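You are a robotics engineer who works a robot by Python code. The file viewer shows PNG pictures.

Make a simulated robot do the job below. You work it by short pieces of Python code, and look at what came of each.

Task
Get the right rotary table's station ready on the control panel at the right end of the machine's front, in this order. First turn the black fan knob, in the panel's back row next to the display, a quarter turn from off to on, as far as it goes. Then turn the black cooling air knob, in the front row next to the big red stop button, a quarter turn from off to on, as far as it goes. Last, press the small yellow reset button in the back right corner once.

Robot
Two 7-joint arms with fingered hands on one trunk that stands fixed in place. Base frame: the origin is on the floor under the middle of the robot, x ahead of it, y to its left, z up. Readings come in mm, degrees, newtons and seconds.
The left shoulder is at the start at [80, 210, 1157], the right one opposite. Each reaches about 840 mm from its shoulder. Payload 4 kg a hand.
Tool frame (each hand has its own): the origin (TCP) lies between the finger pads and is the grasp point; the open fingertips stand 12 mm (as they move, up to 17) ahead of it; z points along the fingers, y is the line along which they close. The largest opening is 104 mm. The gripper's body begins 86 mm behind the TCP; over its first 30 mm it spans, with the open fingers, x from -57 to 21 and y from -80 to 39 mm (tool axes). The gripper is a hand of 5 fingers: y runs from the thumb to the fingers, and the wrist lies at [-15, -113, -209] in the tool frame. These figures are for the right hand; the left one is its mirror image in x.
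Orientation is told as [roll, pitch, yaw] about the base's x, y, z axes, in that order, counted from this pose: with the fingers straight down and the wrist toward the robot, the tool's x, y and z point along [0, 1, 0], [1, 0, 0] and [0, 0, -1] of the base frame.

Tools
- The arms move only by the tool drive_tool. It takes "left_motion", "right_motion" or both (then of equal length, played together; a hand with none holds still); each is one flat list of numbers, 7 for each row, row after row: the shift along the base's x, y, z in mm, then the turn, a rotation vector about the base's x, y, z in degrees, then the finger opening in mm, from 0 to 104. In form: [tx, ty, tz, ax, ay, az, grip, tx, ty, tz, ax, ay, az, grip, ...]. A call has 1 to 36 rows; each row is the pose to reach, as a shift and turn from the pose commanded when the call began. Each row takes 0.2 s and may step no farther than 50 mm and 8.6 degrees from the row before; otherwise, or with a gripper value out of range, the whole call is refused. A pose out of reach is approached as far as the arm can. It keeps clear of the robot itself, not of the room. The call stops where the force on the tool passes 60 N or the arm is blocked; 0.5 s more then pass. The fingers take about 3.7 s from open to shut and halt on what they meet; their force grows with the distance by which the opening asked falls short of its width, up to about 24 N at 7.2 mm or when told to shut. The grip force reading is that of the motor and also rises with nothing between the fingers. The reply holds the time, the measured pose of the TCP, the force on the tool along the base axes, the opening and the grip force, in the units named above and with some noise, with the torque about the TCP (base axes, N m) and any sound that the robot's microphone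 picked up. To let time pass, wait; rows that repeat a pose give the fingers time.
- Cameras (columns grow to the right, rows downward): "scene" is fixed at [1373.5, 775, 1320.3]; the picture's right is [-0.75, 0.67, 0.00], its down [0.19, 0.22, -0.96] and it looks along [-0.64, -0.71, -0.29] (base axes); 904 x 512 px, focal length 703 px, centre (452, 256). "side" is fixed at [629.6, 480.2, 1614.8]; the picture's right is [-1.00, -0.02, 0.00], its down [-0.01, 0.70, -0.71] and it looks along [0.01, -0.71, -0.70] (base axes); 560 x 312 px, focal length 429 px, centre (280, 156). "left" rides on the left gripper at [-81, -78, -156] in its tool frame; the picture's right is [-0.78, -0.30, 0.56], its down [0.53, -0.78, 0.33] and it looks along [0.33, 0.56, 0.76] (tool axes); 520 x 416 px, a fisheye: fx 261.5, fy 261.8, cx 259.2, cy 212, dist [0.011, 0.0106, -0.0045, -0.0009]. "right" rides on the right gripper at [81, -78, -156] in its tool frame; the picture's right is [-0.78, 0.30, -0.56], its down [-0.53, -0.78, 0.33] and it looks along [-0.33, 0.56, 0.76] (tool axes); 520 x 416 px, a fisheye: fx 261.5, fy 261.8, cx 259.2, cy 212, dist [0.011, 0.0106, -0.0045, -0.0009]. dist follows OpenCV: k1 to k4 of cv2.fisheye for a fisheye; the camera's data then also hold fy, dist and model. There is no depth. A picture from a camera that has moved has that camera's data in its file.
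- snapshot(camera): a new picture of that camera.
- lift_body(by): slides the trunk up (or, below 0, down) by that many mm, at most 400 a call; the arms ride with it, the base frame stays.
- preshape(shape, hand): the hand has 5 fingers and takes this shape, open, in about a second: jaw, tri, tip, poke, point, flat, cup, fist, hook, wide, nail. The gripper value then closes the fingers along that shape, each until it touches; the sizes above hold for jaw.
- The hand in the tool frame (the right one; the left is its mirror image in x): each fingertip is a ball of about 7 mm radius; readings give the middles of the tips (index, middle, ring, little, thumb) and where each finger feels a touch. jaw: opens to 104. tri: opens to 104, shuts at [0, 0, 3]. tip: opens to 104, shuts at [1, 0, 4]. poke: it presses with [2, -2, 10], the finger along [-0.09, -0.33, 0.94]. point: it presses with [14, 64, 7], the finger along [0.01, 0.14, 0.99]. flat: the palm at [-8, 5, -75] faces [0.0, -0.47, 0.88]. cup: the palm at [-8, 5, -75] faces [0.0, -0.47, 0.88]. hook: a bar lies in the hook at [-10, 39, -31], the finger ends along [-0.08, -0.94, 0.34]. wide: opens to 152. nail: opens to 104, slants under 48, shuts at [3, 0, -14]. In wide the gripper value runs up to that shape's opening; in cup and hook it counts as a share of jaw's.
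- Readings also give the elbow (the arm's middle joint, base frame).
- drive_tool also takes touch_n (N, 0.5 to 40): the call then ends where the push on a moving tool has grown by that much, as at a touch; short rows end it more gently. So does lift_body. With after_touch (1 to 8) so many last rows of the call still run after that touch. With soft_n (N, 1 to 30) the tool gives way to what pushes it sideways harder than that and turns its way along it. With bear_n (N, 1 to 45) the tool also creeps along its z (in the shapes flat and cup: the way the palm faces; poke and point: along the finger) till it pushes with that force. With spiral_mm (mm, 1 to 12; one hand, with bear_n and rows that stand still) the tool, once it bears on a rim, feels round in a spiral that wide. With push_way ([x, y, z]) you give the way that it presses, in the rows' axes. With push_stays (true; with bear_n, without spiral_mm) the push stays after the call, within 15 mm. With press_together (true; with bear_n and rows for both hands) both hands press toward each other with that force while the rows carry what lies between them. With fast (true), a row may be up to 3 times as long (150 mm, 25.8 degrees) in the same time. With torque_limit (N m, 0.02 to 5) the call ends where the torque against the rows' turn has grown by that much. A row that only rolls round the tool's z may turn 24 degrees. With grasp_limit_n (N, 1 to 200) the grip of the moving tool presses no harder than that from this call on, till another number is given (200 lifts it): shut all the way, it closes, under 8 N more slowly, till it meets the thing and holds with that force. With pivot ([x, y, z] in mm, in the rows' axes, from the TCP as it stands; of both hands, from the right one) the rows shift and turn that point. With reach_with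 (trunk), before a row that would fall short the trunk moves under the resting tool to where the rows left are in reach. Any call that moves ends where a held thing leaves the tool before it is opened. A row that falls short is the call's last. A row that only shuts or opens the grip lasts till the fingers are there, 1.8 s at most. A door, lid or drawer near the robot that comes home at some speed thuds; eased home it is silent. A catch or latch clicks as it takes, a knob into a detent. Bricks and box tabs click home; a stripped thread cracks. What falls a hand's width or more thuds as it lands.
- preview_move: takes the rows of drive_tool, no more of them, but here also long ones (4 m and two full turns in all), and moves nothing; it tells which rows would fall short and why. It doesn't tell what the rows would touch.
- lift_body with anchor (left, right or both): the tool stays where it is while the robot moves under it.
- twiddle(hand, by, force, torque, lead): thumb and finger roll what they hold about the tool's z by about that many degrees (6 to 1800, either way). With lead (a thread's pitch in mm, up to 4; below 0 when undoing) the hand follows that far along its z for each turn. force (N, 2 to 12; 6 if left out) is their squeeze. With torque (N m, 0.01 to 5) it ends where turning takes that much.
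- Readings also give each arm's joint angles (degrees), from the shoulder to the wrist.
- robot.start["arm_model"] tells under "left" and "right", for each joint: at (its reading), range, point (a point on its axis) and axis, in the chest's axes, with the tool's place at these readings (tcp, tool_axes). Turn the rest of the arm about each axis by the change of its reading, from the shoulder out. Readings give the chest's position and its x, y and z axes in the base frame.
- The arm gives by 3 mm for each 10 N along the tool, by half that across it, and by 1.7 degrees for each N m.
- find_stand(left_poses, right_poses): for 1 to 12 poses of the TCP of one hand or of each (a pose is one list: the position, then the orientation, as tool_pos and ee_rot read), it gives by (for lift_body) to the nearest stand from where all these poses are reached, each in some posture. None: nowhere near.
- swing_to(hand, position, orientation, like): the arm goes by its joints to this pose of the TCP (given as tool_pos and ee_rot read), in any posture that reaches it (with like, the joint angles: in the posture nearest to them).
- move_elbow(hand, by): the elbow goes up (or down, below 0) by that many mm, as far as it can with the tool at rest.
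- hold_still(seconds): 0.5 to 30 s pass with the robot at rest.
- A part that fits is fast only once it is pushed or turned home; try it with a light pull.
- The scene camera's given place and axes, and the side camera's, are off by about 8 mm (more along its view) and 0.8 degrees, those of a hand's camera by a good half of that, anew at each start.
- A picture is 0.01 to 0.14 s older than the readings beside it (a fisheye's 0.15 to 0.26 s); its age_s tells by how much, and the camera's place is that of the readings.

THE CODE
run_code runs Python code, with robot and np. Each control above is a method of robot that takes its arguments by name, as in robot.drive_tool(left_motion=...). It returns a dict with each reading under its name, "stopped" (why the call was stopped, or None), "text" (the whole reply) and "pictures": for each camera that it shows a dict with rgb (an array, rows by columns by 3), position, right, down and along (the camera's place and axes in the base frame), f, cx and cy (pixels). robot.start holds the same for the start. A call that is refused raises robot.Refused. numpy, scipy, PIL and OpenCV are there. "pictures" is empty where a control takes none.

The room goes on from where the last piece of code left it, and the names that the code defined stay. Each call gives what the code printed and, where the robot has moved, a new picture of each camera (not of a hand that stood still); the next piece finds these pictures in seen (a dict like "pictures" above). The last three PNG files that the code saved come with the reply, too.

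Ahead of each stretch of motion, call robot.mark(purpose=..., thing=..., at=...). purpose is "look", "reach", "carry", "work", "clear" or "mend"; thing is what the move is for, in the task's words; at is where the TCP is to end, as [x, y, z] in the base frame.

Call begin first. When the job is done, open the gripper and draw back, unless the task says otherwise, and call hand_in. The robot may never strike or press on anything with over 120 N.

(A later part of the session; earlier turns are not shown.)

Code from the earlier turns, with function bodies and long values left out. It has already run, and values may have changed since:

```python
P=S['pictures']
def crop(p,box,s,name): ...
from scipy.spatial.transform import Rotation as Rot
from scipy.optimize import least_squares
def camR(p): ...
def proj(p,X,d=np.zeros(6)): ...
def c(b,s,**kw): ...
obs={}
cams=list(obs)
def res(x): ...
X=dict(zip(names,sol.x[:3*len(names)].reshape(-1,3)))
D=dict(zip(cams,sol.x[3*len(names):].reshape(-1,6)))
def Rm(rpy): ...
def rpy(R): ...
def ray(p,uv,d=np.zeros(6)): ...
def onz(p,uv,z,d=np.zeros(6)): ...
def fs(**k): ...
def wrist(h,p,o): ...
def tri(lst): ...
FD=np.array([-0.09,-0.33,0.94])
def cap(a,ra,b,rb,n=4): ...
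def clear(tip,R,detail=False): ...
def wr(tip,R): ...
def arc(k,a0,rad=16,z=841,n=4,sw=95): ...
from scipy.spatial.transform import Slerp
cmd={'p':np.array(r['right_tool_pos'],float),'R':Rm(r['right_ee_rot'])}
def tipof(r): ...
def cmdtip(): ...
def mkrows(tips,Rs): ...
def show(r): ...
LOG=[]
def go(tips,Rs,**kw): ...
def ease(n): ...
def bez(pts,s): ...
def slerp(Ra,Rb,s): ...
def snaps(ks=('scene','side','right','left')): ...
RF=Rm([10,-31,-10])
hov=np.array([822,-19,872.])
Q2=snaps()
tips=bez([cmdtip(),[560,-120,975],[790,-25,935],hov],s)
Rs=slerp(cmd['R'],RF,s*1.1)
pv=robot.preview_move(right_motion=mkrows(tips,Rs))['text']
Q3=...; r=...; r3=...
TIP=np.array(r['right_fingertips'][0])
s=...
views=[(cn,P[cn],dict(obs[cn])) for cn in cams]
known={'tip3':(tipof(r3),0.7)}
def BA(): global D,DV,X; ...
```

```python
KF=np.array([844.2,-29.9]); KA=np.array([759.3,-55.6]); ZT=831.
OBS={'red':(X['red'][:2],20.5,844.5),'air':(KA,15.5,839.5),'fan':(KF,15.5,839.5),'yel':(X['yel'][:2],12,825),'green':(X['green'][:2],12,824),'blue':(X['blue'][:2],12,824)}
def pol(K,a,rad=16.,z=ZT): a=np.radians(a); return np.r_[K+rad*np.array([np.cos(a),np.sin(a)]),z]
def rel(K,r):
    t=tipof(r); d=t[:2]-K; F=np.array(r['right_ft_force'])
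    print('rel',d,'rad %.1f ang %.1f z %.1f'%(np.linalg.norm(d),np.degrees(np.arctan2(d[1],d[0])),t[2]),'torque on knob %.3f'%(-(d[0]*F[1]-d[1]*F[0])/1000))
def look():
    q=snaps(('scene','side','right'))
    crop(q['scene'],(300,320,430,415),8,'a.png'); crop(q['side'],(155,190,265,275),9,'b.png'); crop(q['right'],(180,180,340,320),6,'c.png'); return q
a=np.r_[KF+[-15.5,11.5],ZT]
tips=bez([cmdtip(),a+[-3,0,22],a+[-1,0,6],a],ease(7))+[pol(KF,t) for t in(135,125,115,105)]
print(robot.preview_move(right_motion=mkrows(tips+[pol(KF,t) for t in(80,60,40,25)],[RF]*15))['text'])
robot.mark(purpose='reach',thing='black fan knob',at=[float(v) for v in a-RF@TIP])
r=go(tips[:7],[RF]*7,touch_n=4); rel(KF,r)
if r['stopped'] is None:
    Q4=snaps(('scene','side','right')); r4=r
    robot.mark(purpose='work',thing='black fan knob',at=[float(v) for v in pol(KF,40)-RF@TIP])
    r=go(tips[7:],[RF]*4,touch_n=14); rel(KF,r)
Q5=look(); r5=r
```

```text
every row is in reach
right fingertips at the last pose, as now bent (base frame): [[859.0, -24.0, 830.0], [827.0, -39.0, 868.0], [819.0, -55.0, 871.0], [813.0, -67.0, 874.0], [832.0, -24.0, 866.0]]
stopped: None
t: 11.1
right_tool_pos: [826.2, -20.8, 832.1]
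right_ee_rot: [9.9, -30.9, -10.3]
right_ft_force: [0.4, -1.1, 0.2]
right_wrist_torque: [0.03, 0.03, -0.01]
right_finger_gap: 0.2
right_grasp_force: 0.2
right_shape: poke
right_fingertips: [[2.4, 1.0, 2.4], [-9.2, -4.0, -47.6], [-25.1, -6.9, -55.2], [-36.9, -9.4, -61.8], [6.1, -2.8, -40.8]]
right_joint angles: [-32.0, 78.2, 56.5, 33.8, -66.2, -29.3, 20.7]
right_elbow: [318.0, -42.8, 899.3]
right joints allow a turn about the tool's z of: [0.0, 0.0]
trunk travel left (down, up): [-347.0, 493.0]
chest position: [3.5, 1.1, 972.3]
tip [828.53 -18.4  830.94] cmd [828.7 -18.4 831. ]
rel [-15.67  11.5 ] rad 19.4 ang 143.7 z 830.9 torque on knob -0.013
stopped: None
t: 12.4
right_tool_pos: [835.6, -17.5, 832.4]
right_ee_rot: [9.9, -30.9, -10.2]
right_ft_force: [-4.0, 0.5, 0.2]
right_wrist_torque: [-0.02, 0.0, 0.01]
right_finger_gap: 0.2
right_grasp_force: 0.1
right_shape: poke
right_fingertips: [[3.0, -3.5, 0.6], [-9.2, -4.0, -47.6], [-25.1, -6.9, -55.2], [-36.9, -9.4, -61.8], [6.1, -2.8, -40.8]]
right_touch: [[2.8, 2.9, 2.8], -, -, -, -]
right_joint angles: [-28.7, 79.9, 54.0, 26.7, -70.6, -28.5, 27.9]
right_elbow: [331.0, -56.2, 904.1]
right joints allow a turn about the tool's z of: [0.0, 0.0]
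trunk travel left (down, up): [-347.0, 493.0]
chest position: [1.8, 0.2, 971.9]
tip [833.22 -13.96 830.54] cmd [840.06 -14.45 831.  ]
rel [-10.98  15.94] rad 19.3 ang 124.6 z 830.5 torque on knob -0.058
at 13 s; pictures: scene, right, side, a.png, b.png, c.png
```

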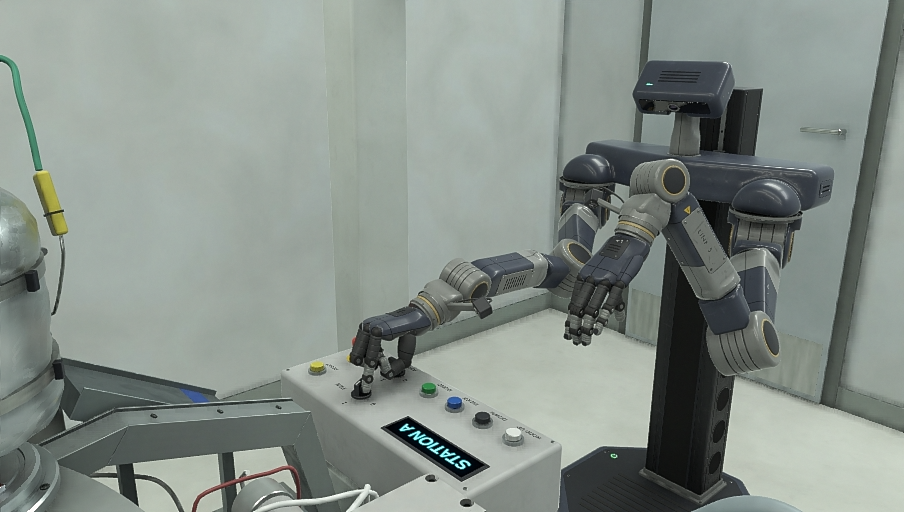

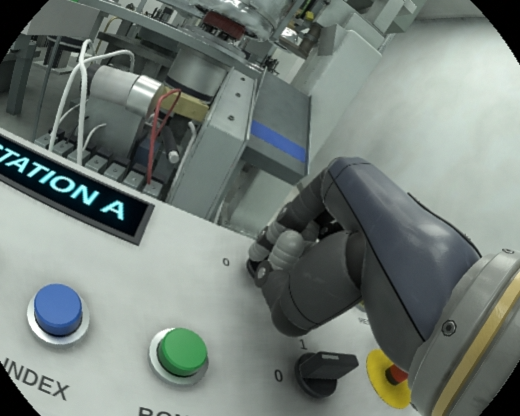

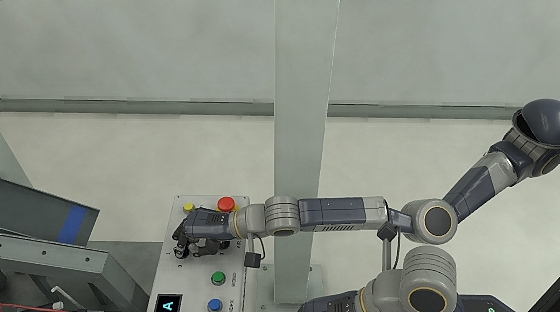

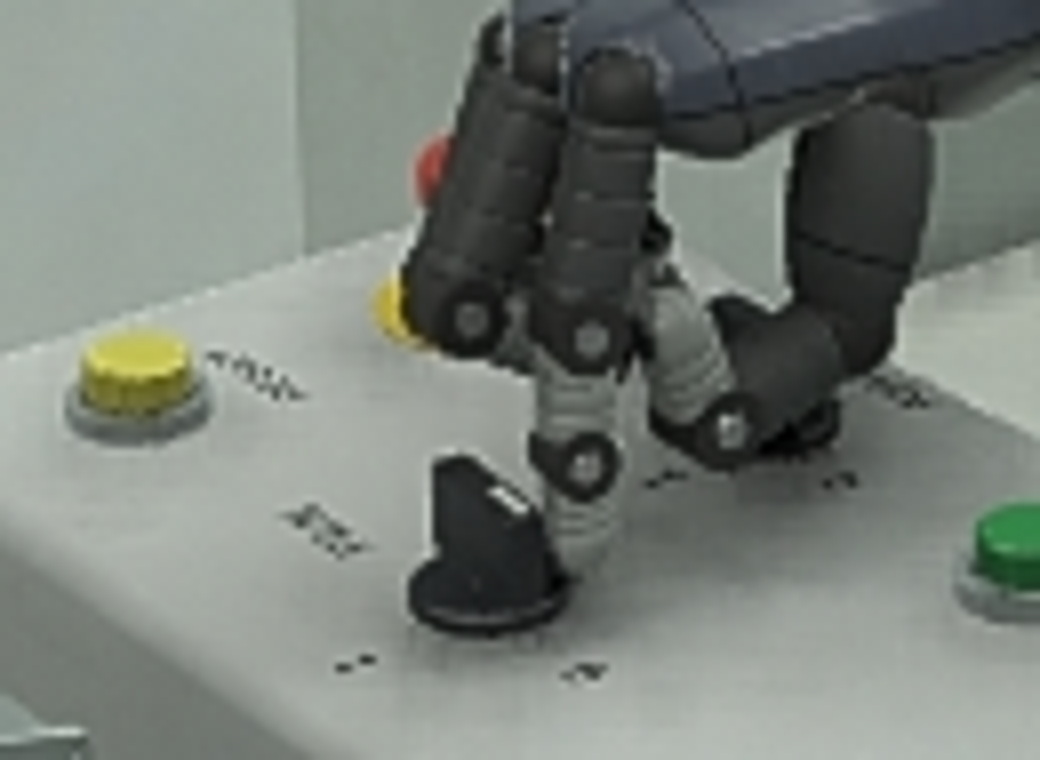

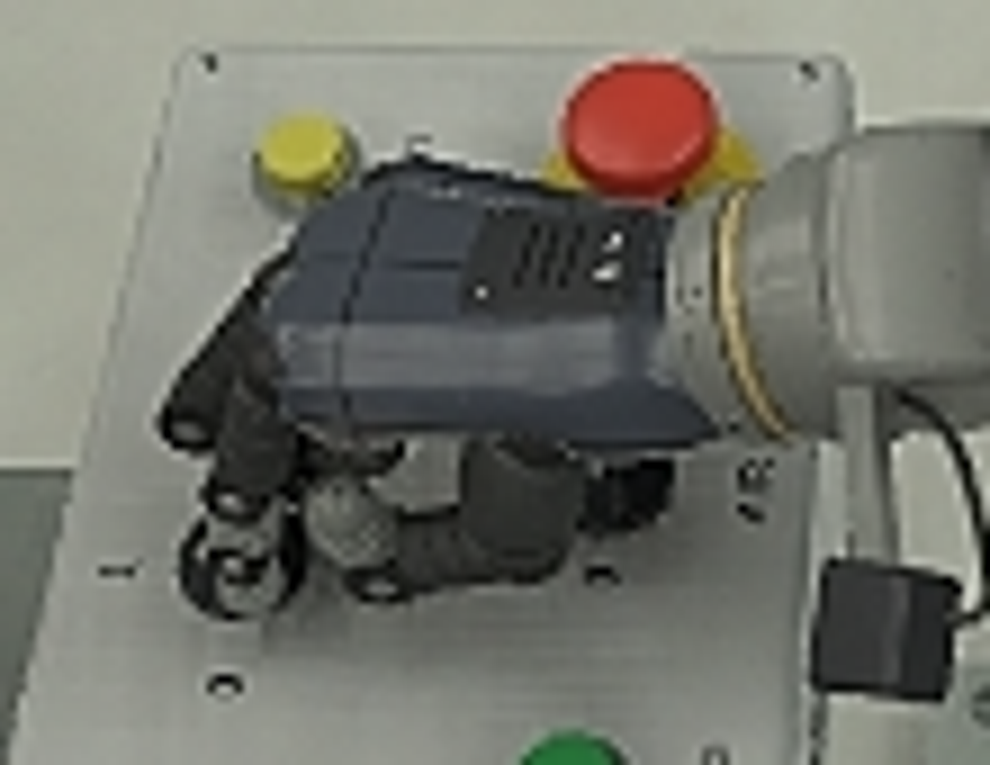

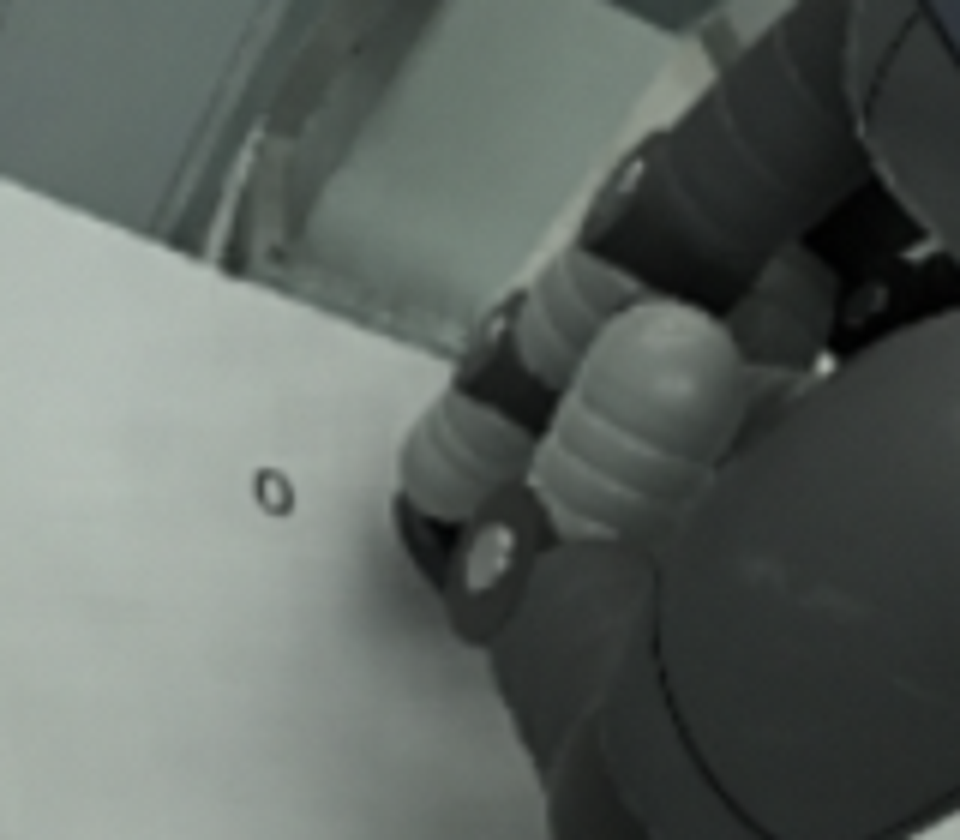

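```python
def knobang(q,K,cn='scene'):
    p=q[cn]; im=np.asarray(p['rgb']).astype(float).mean(2); best=[]
    from scipy.ndimage import map_coordinates as mc
    for a in np.arange(-20,111,1.):
        u=np.array([np.cos(np.radians(a)),np.sin(np.radians(a))])
        def val(pts): uv=np.array([proj(p,x,D[cn]) for x in pts])-.5; return mc(im,[uv[:,1],uv[:,0]],order=1).mean()
        best.append((val([np.r_[K+s*u,839.6] for s in(4,6,8,10,12,13)])-val([np.r_[K-s*u,z] for s in(8,11,13,14.5) for z in(838.5,835)]),a))
    return max(best)[::-1]
print('before',knobang(Q3,KF),knobang(Q3,KA),'now',knobang(Q5,KF))
def wing(K,th,s,n,z=ZT):
    t=np.radians(th); return np.r_[K+s*np.array([np.cos(t),np.sin(t)])+n*np.array([np.sin(t),-np.cos(t)]),z]
tips=[wing(KF,83,13.3,-5),wing(KF,76,12.5,-4.5),wing(KF,66,12.3,-4.5),wing(KF,56,12.3,-4.5),wing(KF,47,12.3,-4.5),wing(KF,40,12.3,-4.5)]
r=go(tips,[RF]*len(tips),touch_n=10); rel(KF,r); Q6=look(); r6=r; print(knobang(Q6,KF))
```

```text
before (np.float64(90.0), np.float64(162.94472141167785)) (np.float64(88.0), np.float64(75.61578721900588)) now (np.float64(85.0), np.float64(129.17344653165281))
stopped: None
t: 14.8
right_tool_pos: [848.4, -21.5, 831.6]
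right_ee_rot: [9.9, -30.9, -10.2]
right_ft_force: [-0.1, 1.9, -0.5]
right_wrist_torque: [-0.01, 0.0, 0.0]
right_finger_gap: 0.2
right_grasp_force: 0.1
right_shape: poke
right_fingertips: [[2.0, 1.6, 3.1], [-9.2, -4.0, -47.6], [-25.1, -6.9, -55.2], [-36.9, -9.4, -61.8], [6.1, -2.8, -40.8]]
right_touch: [[-4.3, 3.4, -3.3], -, -, -, -]
right_joint angles: [-25.1, 81.6, 51.7, 20.0, -73.8, -27.6, 33.6]
right_elbow: [342.8, -70.2, 917.0]
right joints allow a turn about the tool's z of: [0.0, 0.0]
trunk travel left (down, up): [-347.0, 493.0]
chest position: [2.9, 0.9, 971.6]
heard: click
tip [851.56 -19.53 830.1 ] cmd [850.73 -18.55 831.  ]
rel [ 7.36 10.37] rad 12.7 ang 54.6 z 830.1 torque on knob -0.015
(np.float64(-20.0), np.float64(77.3430149171033))
at 15 s; pictures: scene, right, side, a.png, b.png, c.png
```

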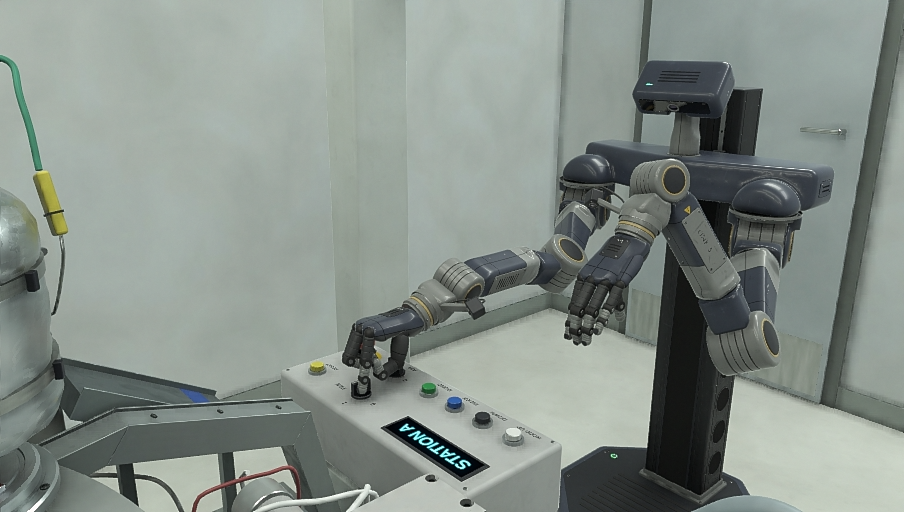

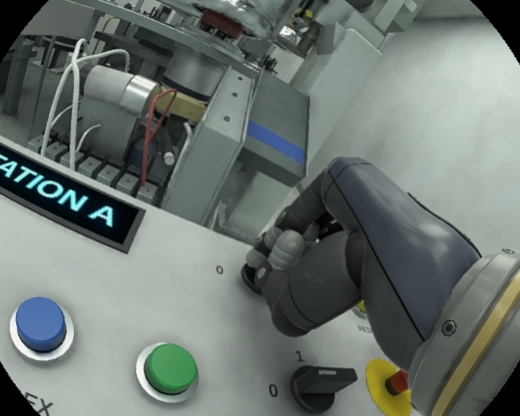

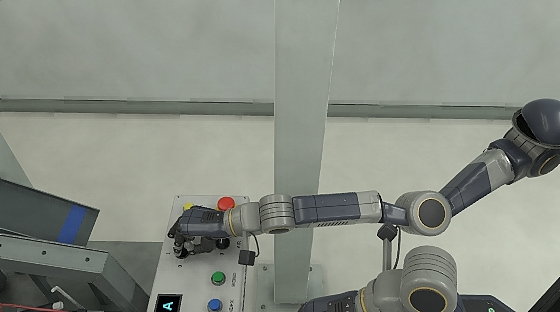

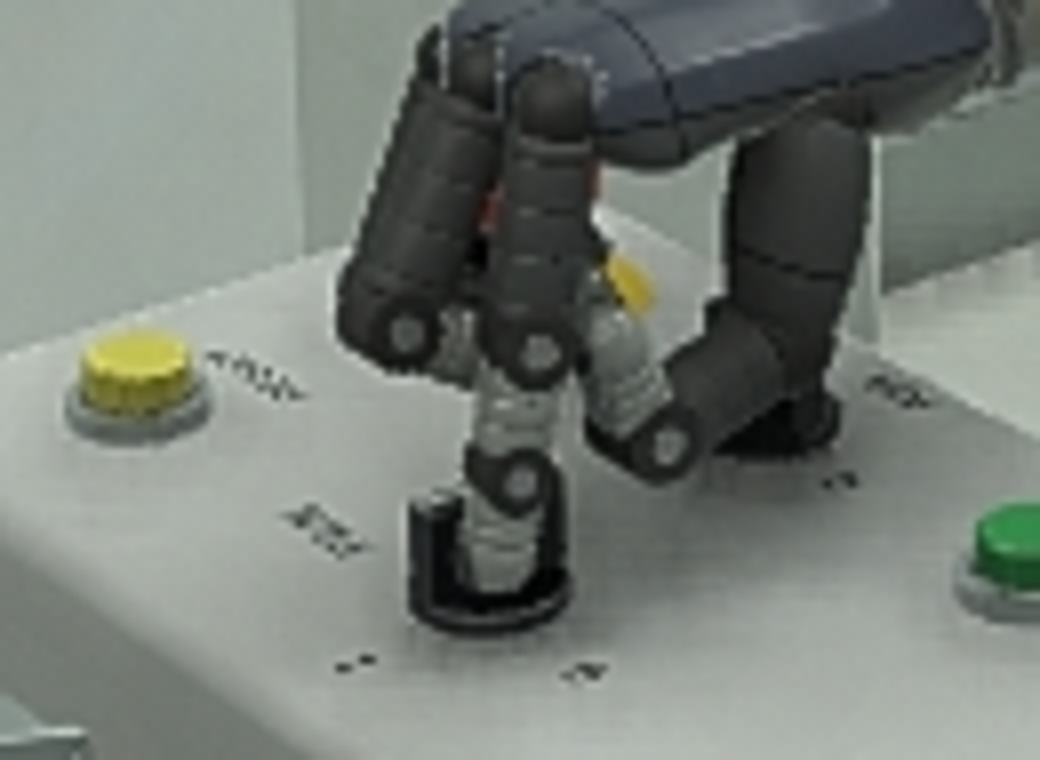

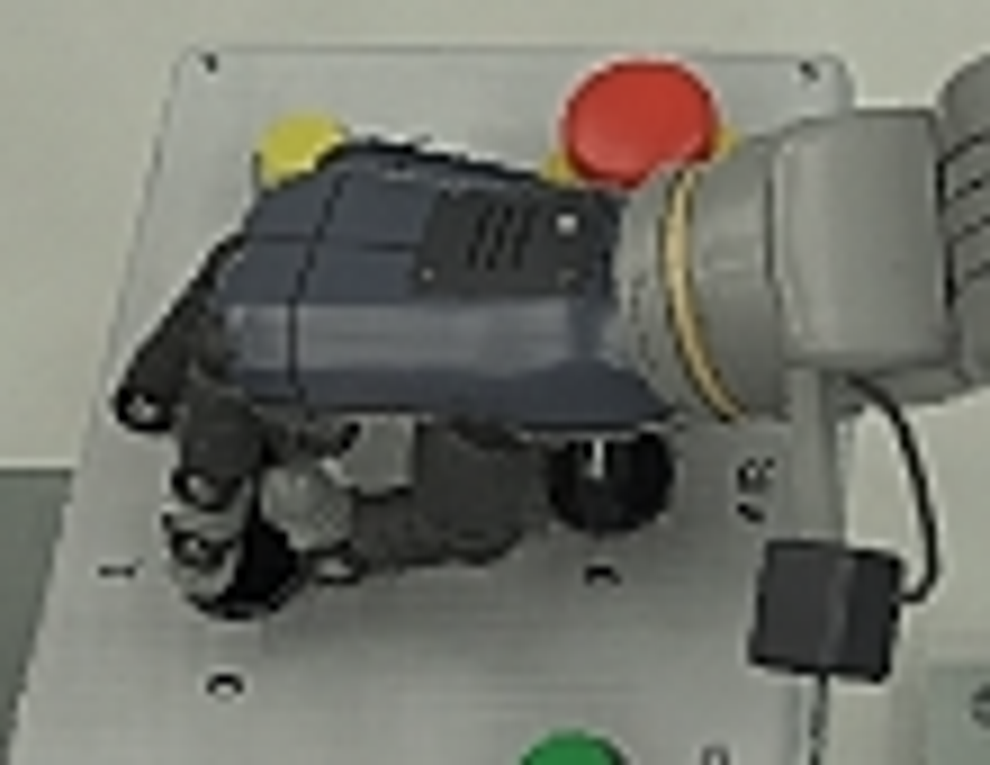

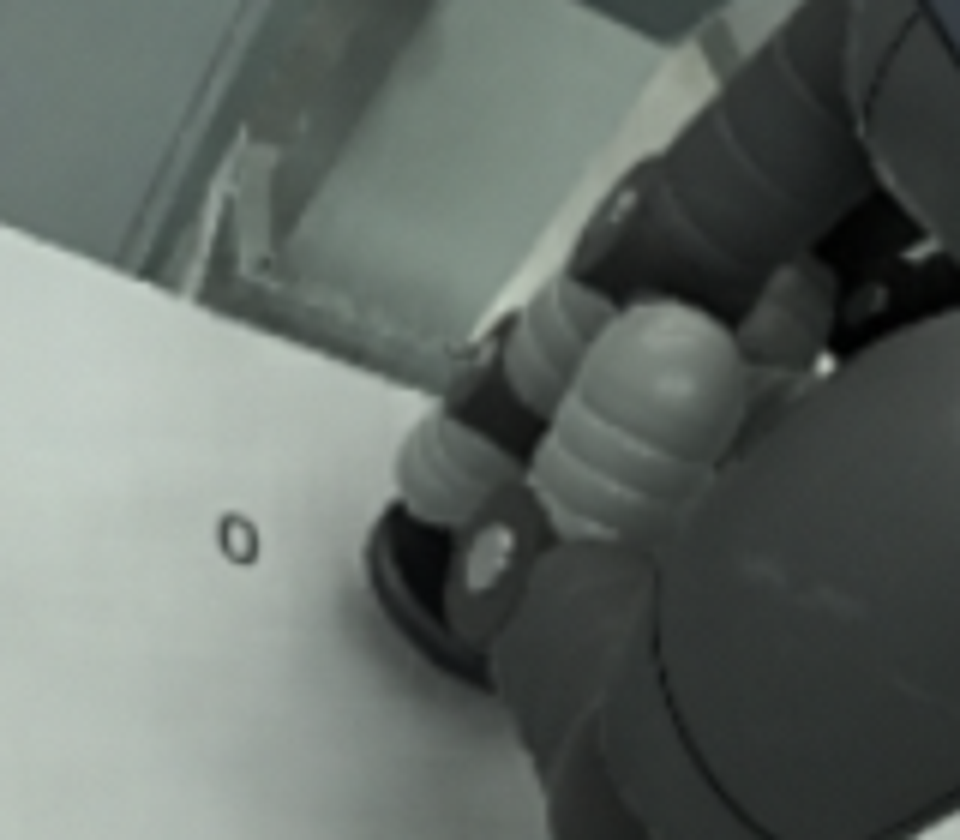

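```python
tips=[wing(KF,0,9.3,-10),wing(KF,0,11,-8),wing(KF,0,11.3,-6),wing(KF,0,11.3,-4.5)]
r=go(tips,[RF]*len(tips),touch_n=7); rel(KF,r); Q7=look(); r7=r
```

```text
stopped: None
t: 16.0
right_tool_pos: [853.1, -23.2, 831.9]
right_ee_rot: [10.2, -31.0, -9.9]
right_ft_force: [0.9, 7.3, 0.1]
right_wrist_torque: [-0.06, 0.02, 0.02]
right_finger_gap: 0.2
right_grasp_force: 0.1
right_shape: poke
right_fingertips: [[2.0, -1.0, 3.3], [-9.2, -4.0, -47.6], [-25.1, -6.9, -55.2], [-36.9, -9.4, -61.8], [6.1, -2.8, -40.8]]
right_touch: [[-3.4, 3.3, -0.9], -, -, -, -]
right_joint angles: [-23.6, 82.3, 51.1, 17.7, -74.1, -27.0, 34.7]
right_elbow: [343.0, -77.6, 919.5]
right joints allow a turn about the tool's z of: [0.0, 0.0]
trunk travel left (down, up): [-347.0, 493.0]
chest position: [3.5, 2.2, 972.8]
tip [854.16 -20.79 828.9 ] cmd [855.5 -25.4 831. ]
rel [9.96 9.11] rad 13.5 ang 42.4 z 828.9 torque on knob -0.065
at 16 s; pictures: scene, right, side, a.png, b.png, c.png
```

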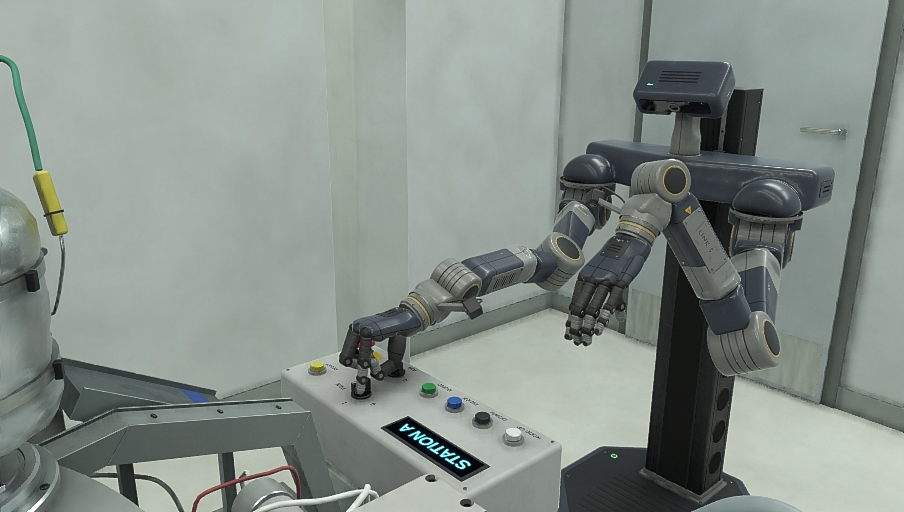

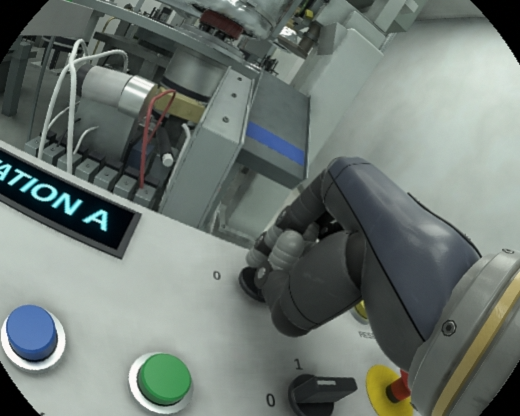

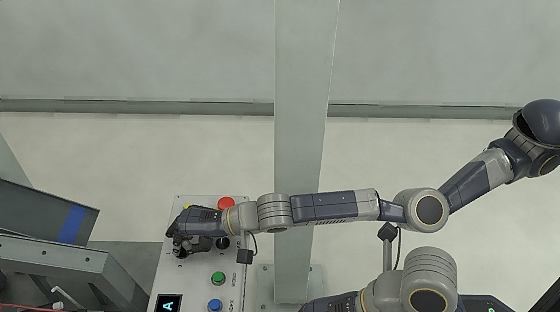

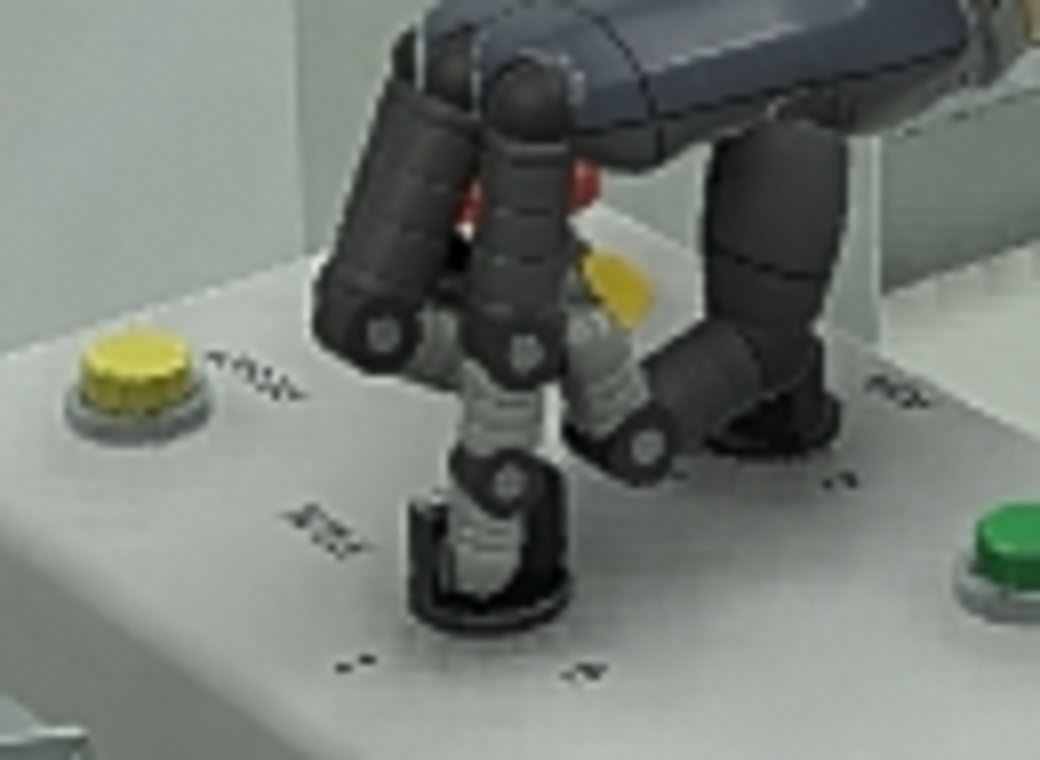

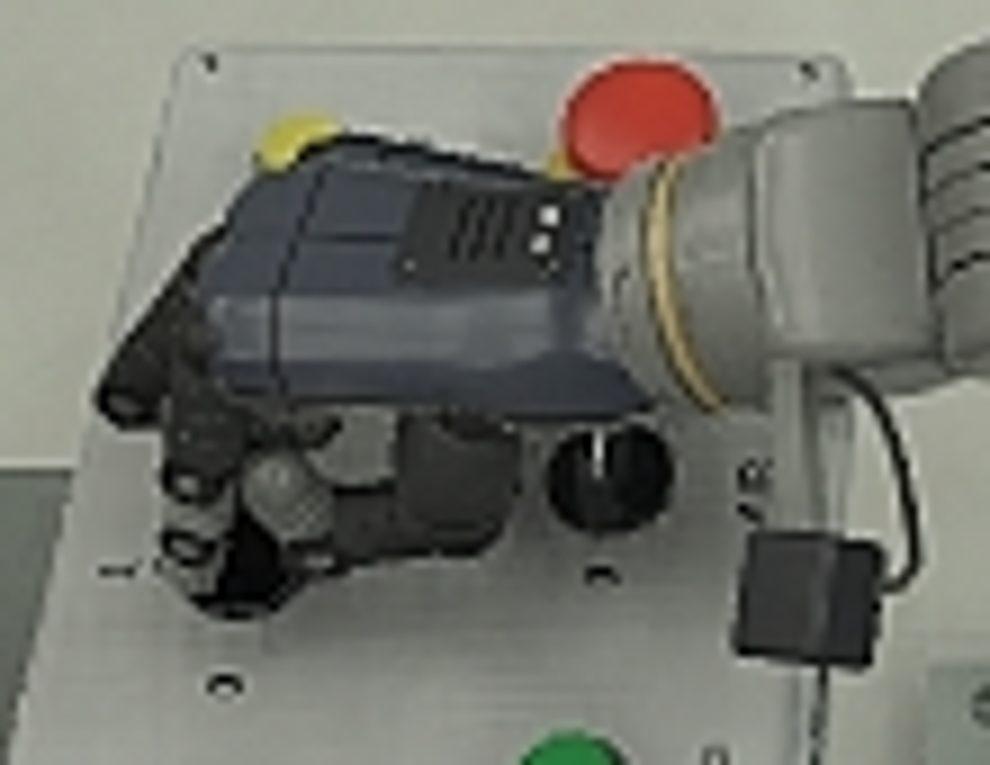

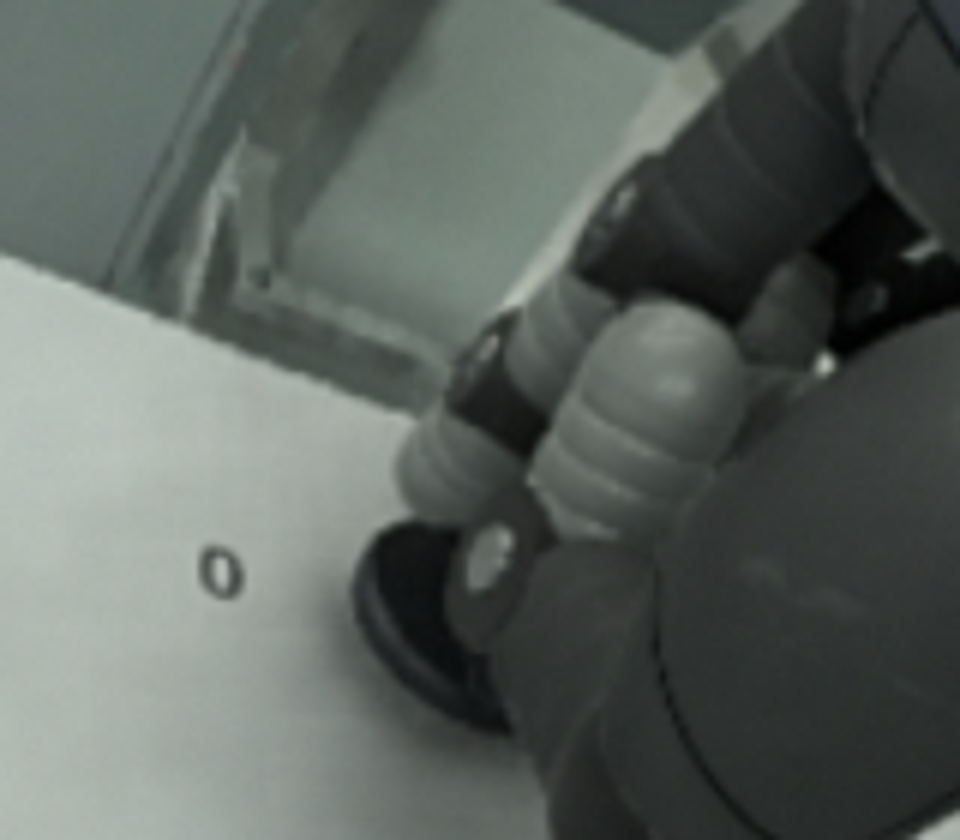

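```python
RA=Rm([10,-26,-15]); print('finger',RA@FD,RF@FD)
a=np.r_[KA+[-16,11.8],ZT]; t0=cmdtip()
robot.mark(purpose='clear',thing='black fan knob',at=[float(v) for v in np.array([851,-14,856.])-RF@TIP])
tips=bez([t0,t0+[0,13,0],t0+[0,12,4],[851,-14,856.]],np.arange(1,6)/5)
r=go(tips,[RF]*5)
s=ease(8); t0=cmdtip()
tips=bez([t0,t0+[-20,0,14],a+[-2,0,50],a+[-1,0,20]],s); Rs=slerp(RF,RA,s)
print('clear',min(clear(t,R) for t,R in zip(tips,Rs)),np.array(tips))
robot.mark(purpose='reach',thing='black cooling air knob',at=[float(v) for v in a-RA@TIP])
r=go(tips,Rs); Q8=snaps(); r8=r
print('fan',knobang(Q8,KF),knobang(Q8,KF,'right'))
if r['stopped'] is None:
    r=go(bez([cmdtip(),a],ease(4)),[RA]*4,touch_n=4); rel(KA,r)
Q9=look(); r9=r
```

```text
finger [ 0.13  0.04 -0.99] [ 0.21  0.04 -0.98]
stopped: None
t: 17.3
right_tool_pos: [848.6, -17.8, 856.8]
right_ee_rot: [10.0, -31.0, -10.1]
right_ft_force: [0.7, 0.3, 0.7]
right_wrist_torque: [-0.03, -0.05, -0.01]
right_finger_gap: 0.2
right_grasp_force: 0.1
right_shape: poke
right_fingertips: [[1.7, 0.6, 2.0], [-9.2, -4.0, -47.6], [-25.1, -6.9, -55.2], [-36.9, -9.4, -61.8], [5.9, -4.3, -41.3]]
right_joint angles: [-25.0, 84.3, 50.8, 19.1, -73.2, -30.0, 33.2]
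right_elbow: [343.0, -70.9, 928.9]
right joints allow a turn about the tool's z of: [0.0, 0.0]
trunk travel left (down, up): [-347.0, 493.0]
chest position: [3.5, 1.2, 971.6]
tip [850.31 -16.05 855.67] cmd [851. -14. 856.]
clear 31.165829072219303 [[848.05 -14.16 857.79]
 [837.13 -15.96 862.2 ]
 [816.16 -21.06 867.18]
 [788.77 -28.9  870.  ]
 [763.51 -36.74 868.37]
 [747.86 -41.84 862.2 ]
 [742.66 -43.64 854.64]
 [742.3  -43.8  851.  ]]
stopped: None
t: 19.2
right_tool_pos: [738.6, -46.2, 852.6]
right_ee_rot: [10.3, -26.3, -15.4]
right_ft_force: [-0.7, -0.7, 0.2]
right_wrist_torque: [-0.02, -0.02, -0.03]
right_finger_gap: 0.2
right_grasp_force: 0.0
right_shape: poke
right_fingertips: [[1.7, 0.6, 2.0], [-9.2, -4.0, -47.6], [-25.1, -6.9, -55.2], [-36.9, -9.4, -61.8], [5.9, -4.3, -41.3]]
right_joint angles: [-47.7, 75.2, 61.8, 64.6, -59.7, -43.7, 6.4]
right_elbow: [261.1, 15.5, 886.0]
right joints allow a turn about the tool's z of: [70.0, -110.0]
trunk travel left (down, up): [-347.0, 493.0]
chest position: [3.3, 1.3, 971.8]
tip [740.37 -44.58 851.37] cmd [742.3 -43.8 851. ]
fan (np.float64(-9.0), np.float64(151.79186889911716)) (np.float64(6.0), np.float64(81.2022943758911))
stopped: None
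t: 20.6
right_tool_pos: [740.9, -46.5, 831.4]
right_ee_rot: [10.3, -26.2, -15.4]
right_ft_force: [-0.3, 1.1, -0.1]
right_wrist_torque: [0.02, -0.03, 0.01]
right_finger_gap: 0.2
right_grasp_force: 0.1
right_shape: poke
right_fingertips: [[1.7, 0.6, 2.0], [-9.2, -4.0, -47.6], [-25.1, -6.9, -55.2], [-36.9, -9.4, -61.8], [5.9, -4.3, -41.3]]
right_joint angles: [-47.5, 72.9, 62.2, 64.2, -58.6, -41.8, 7.2]
right_elbow: [260.7, 12.3, 875.3]
right joints allow a turn about the tool's z of: [70.0, -110.0]
trunk travel left (down, up): [-347.0, 493.0]
chest position: [3.3, 1.4, 971.8]
tip [742.67 -44.88 830.17] cmd [743.3 -43.8 831. ]
rel [-16.63  10.72] rad 19.8 ang 147.2 z 830.2 torque on knob 0.015
at 21 s; pictures: scene, right, side, a.png, b.png, c.png
```

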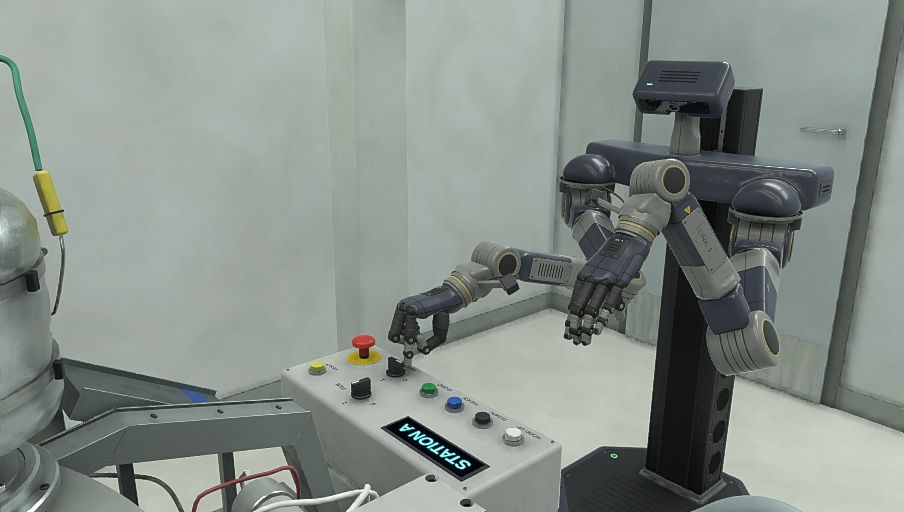

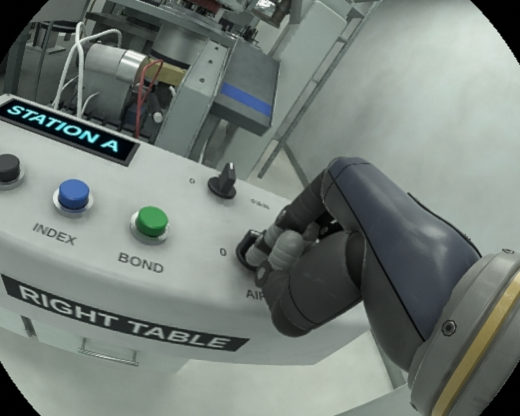

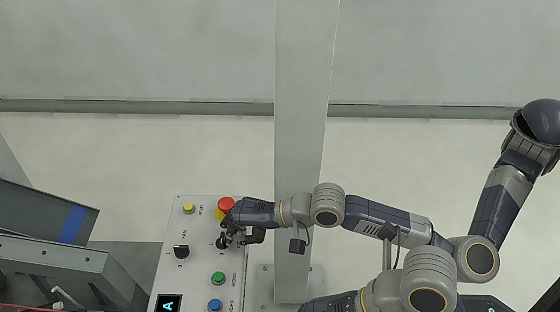

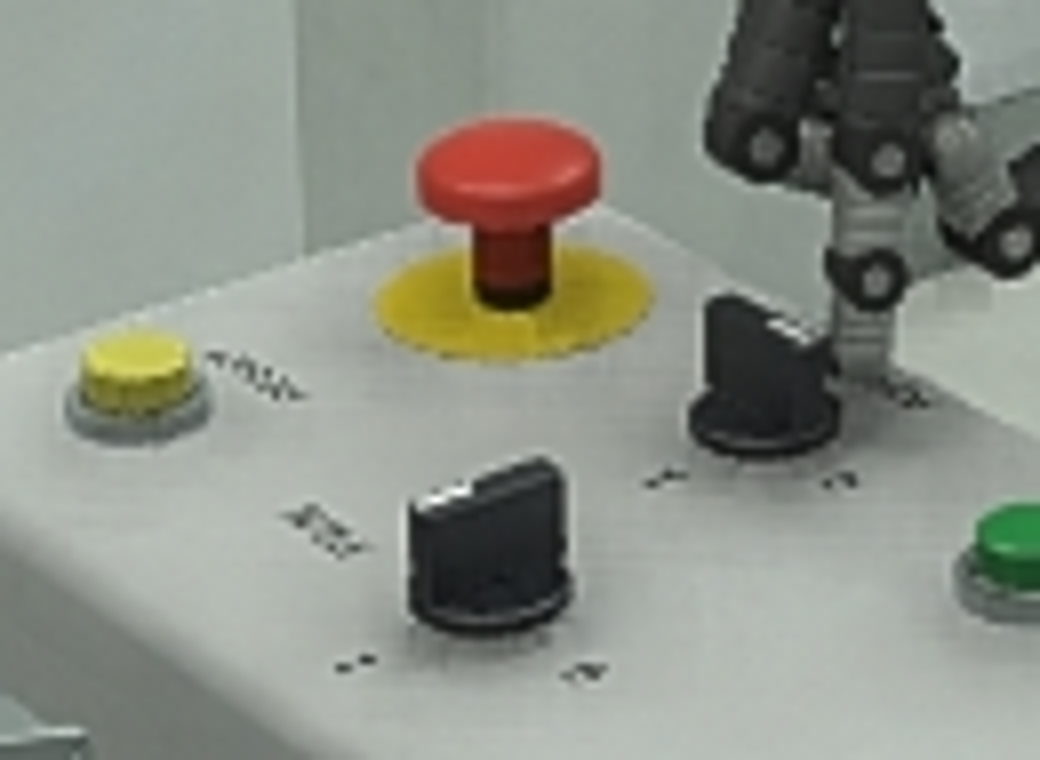

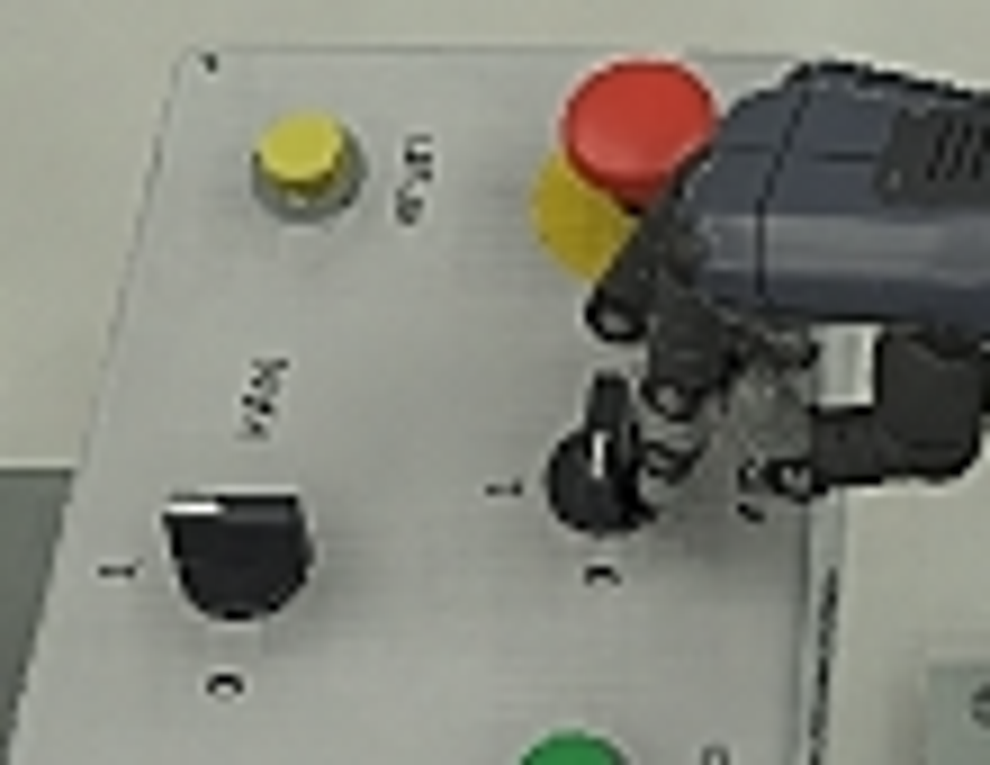

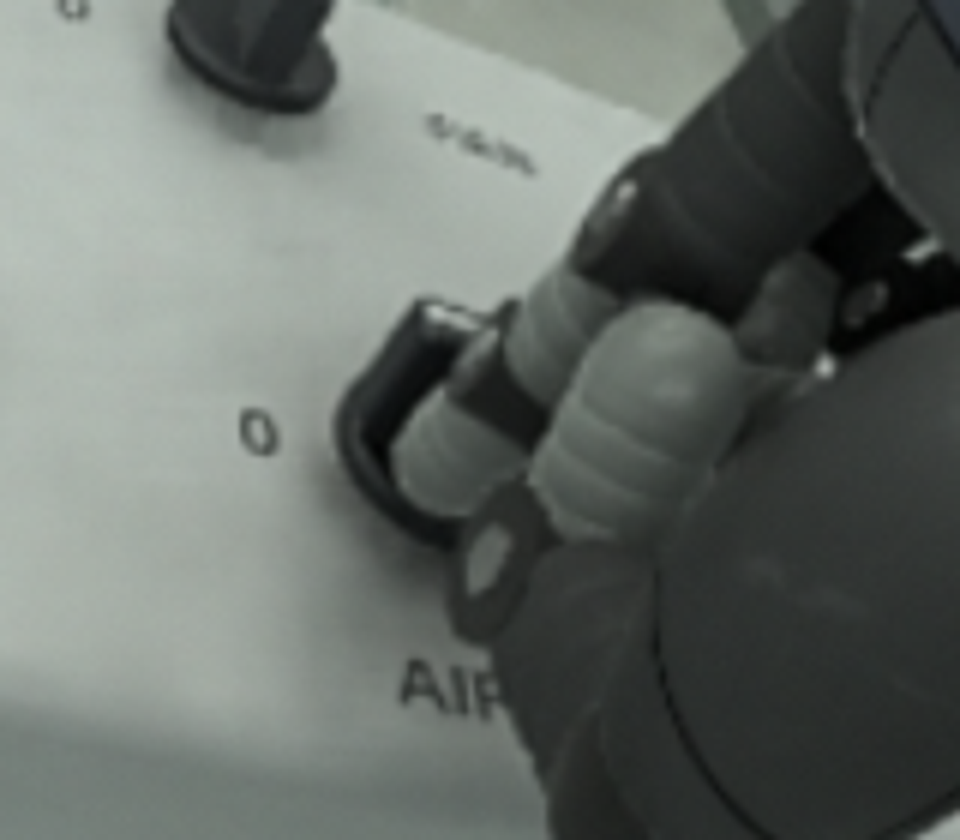

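```python
off=np.array([0.5,0.7,0.5])
tips=[wing(KA,90,12.8,-12),wing(KA,90,13.3,-8),wing(KA,84,13.2,-5.5),wing(KA,76,12.6,-4.5),wing(KA,66,12.3,-4.5),wing(KA,56,12.3,-4.5),wing(KA,47,12.5,-4.5),wing(KA,38,12.7,-4.5),wing(KA,0,9.8,-9.8),wing(KA,0,11.3,-7.8),wing(KA,0,11.5,-6),wing(KA,0,11.5,-4.5)]
tips=[t+off for t in tips]
print('clear',[clear(t,RA,True) for t in(tips[0],tips[-1])])
robot.mark(purpose='work',thing='black cooling air knob',at=[float(v) for v in tips[-1]-RA@TIP])
r=go(tips,[RA]*len(tips),touch_n=11); rel(KA,r); Q10=look(); r10=r
```

```text
clear [{'red': 36, 'air': 12, 'fan': 75, 'yel': 109, 'green': 58, 'blue': 110, 'panel': 19, 'pillar': 204}, {'red': 27, 'air': 4, 'fan': 60, 'yel': 87, 'green': 57, 'blue': 113, 'panel': 19, 'pillar': 201}]
stopped: None
t: 23.5
right_tool_pos: [768.6, -48.5, 832.8]
right_ee_rot: [10.3, -26.1, -14.9]
right_ft_force: [1.3, 7.6, 0.4]
right_wrist_torque: [-0.04, -0.01, 0.01]
right_finger_gap: 0.2
right_grasp_force: 0.1
right_shape: poke
right_fingertips: [[2.7, -1.6, 1.9], [-9.2, -4.0, -47.6], [-25.1, -6.9, -55.2], [-36.9, -9.4, -61.8], [5.9, -4.3, -41.3]]
right_touch: [[-1.7, 2.6, -2.0], -, -, -, -]
right_joint angles: [-42.4, 75.7, 62.3, 55.5, -61.2, -39.4, 9.8]
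right_elbow: [282.1, -1.8, 887.3]
right joints allow a turn about the tool's z of: [60.0, -90.0]
trunk travel left (down, up): [-347.0, 493.0]
chest position: [3.9, 3.1, 972.2]
heard: click
tip [768.57 -45.39 830.85] cmd [771.3 -50.4 831.5]
rel [ 9.27 10.21] rad 13.8 ang 47.8 z 830.9 torque on knob -0.057
at 24 s; pictures: scene, right, side, a.png, b.png, c.png
```

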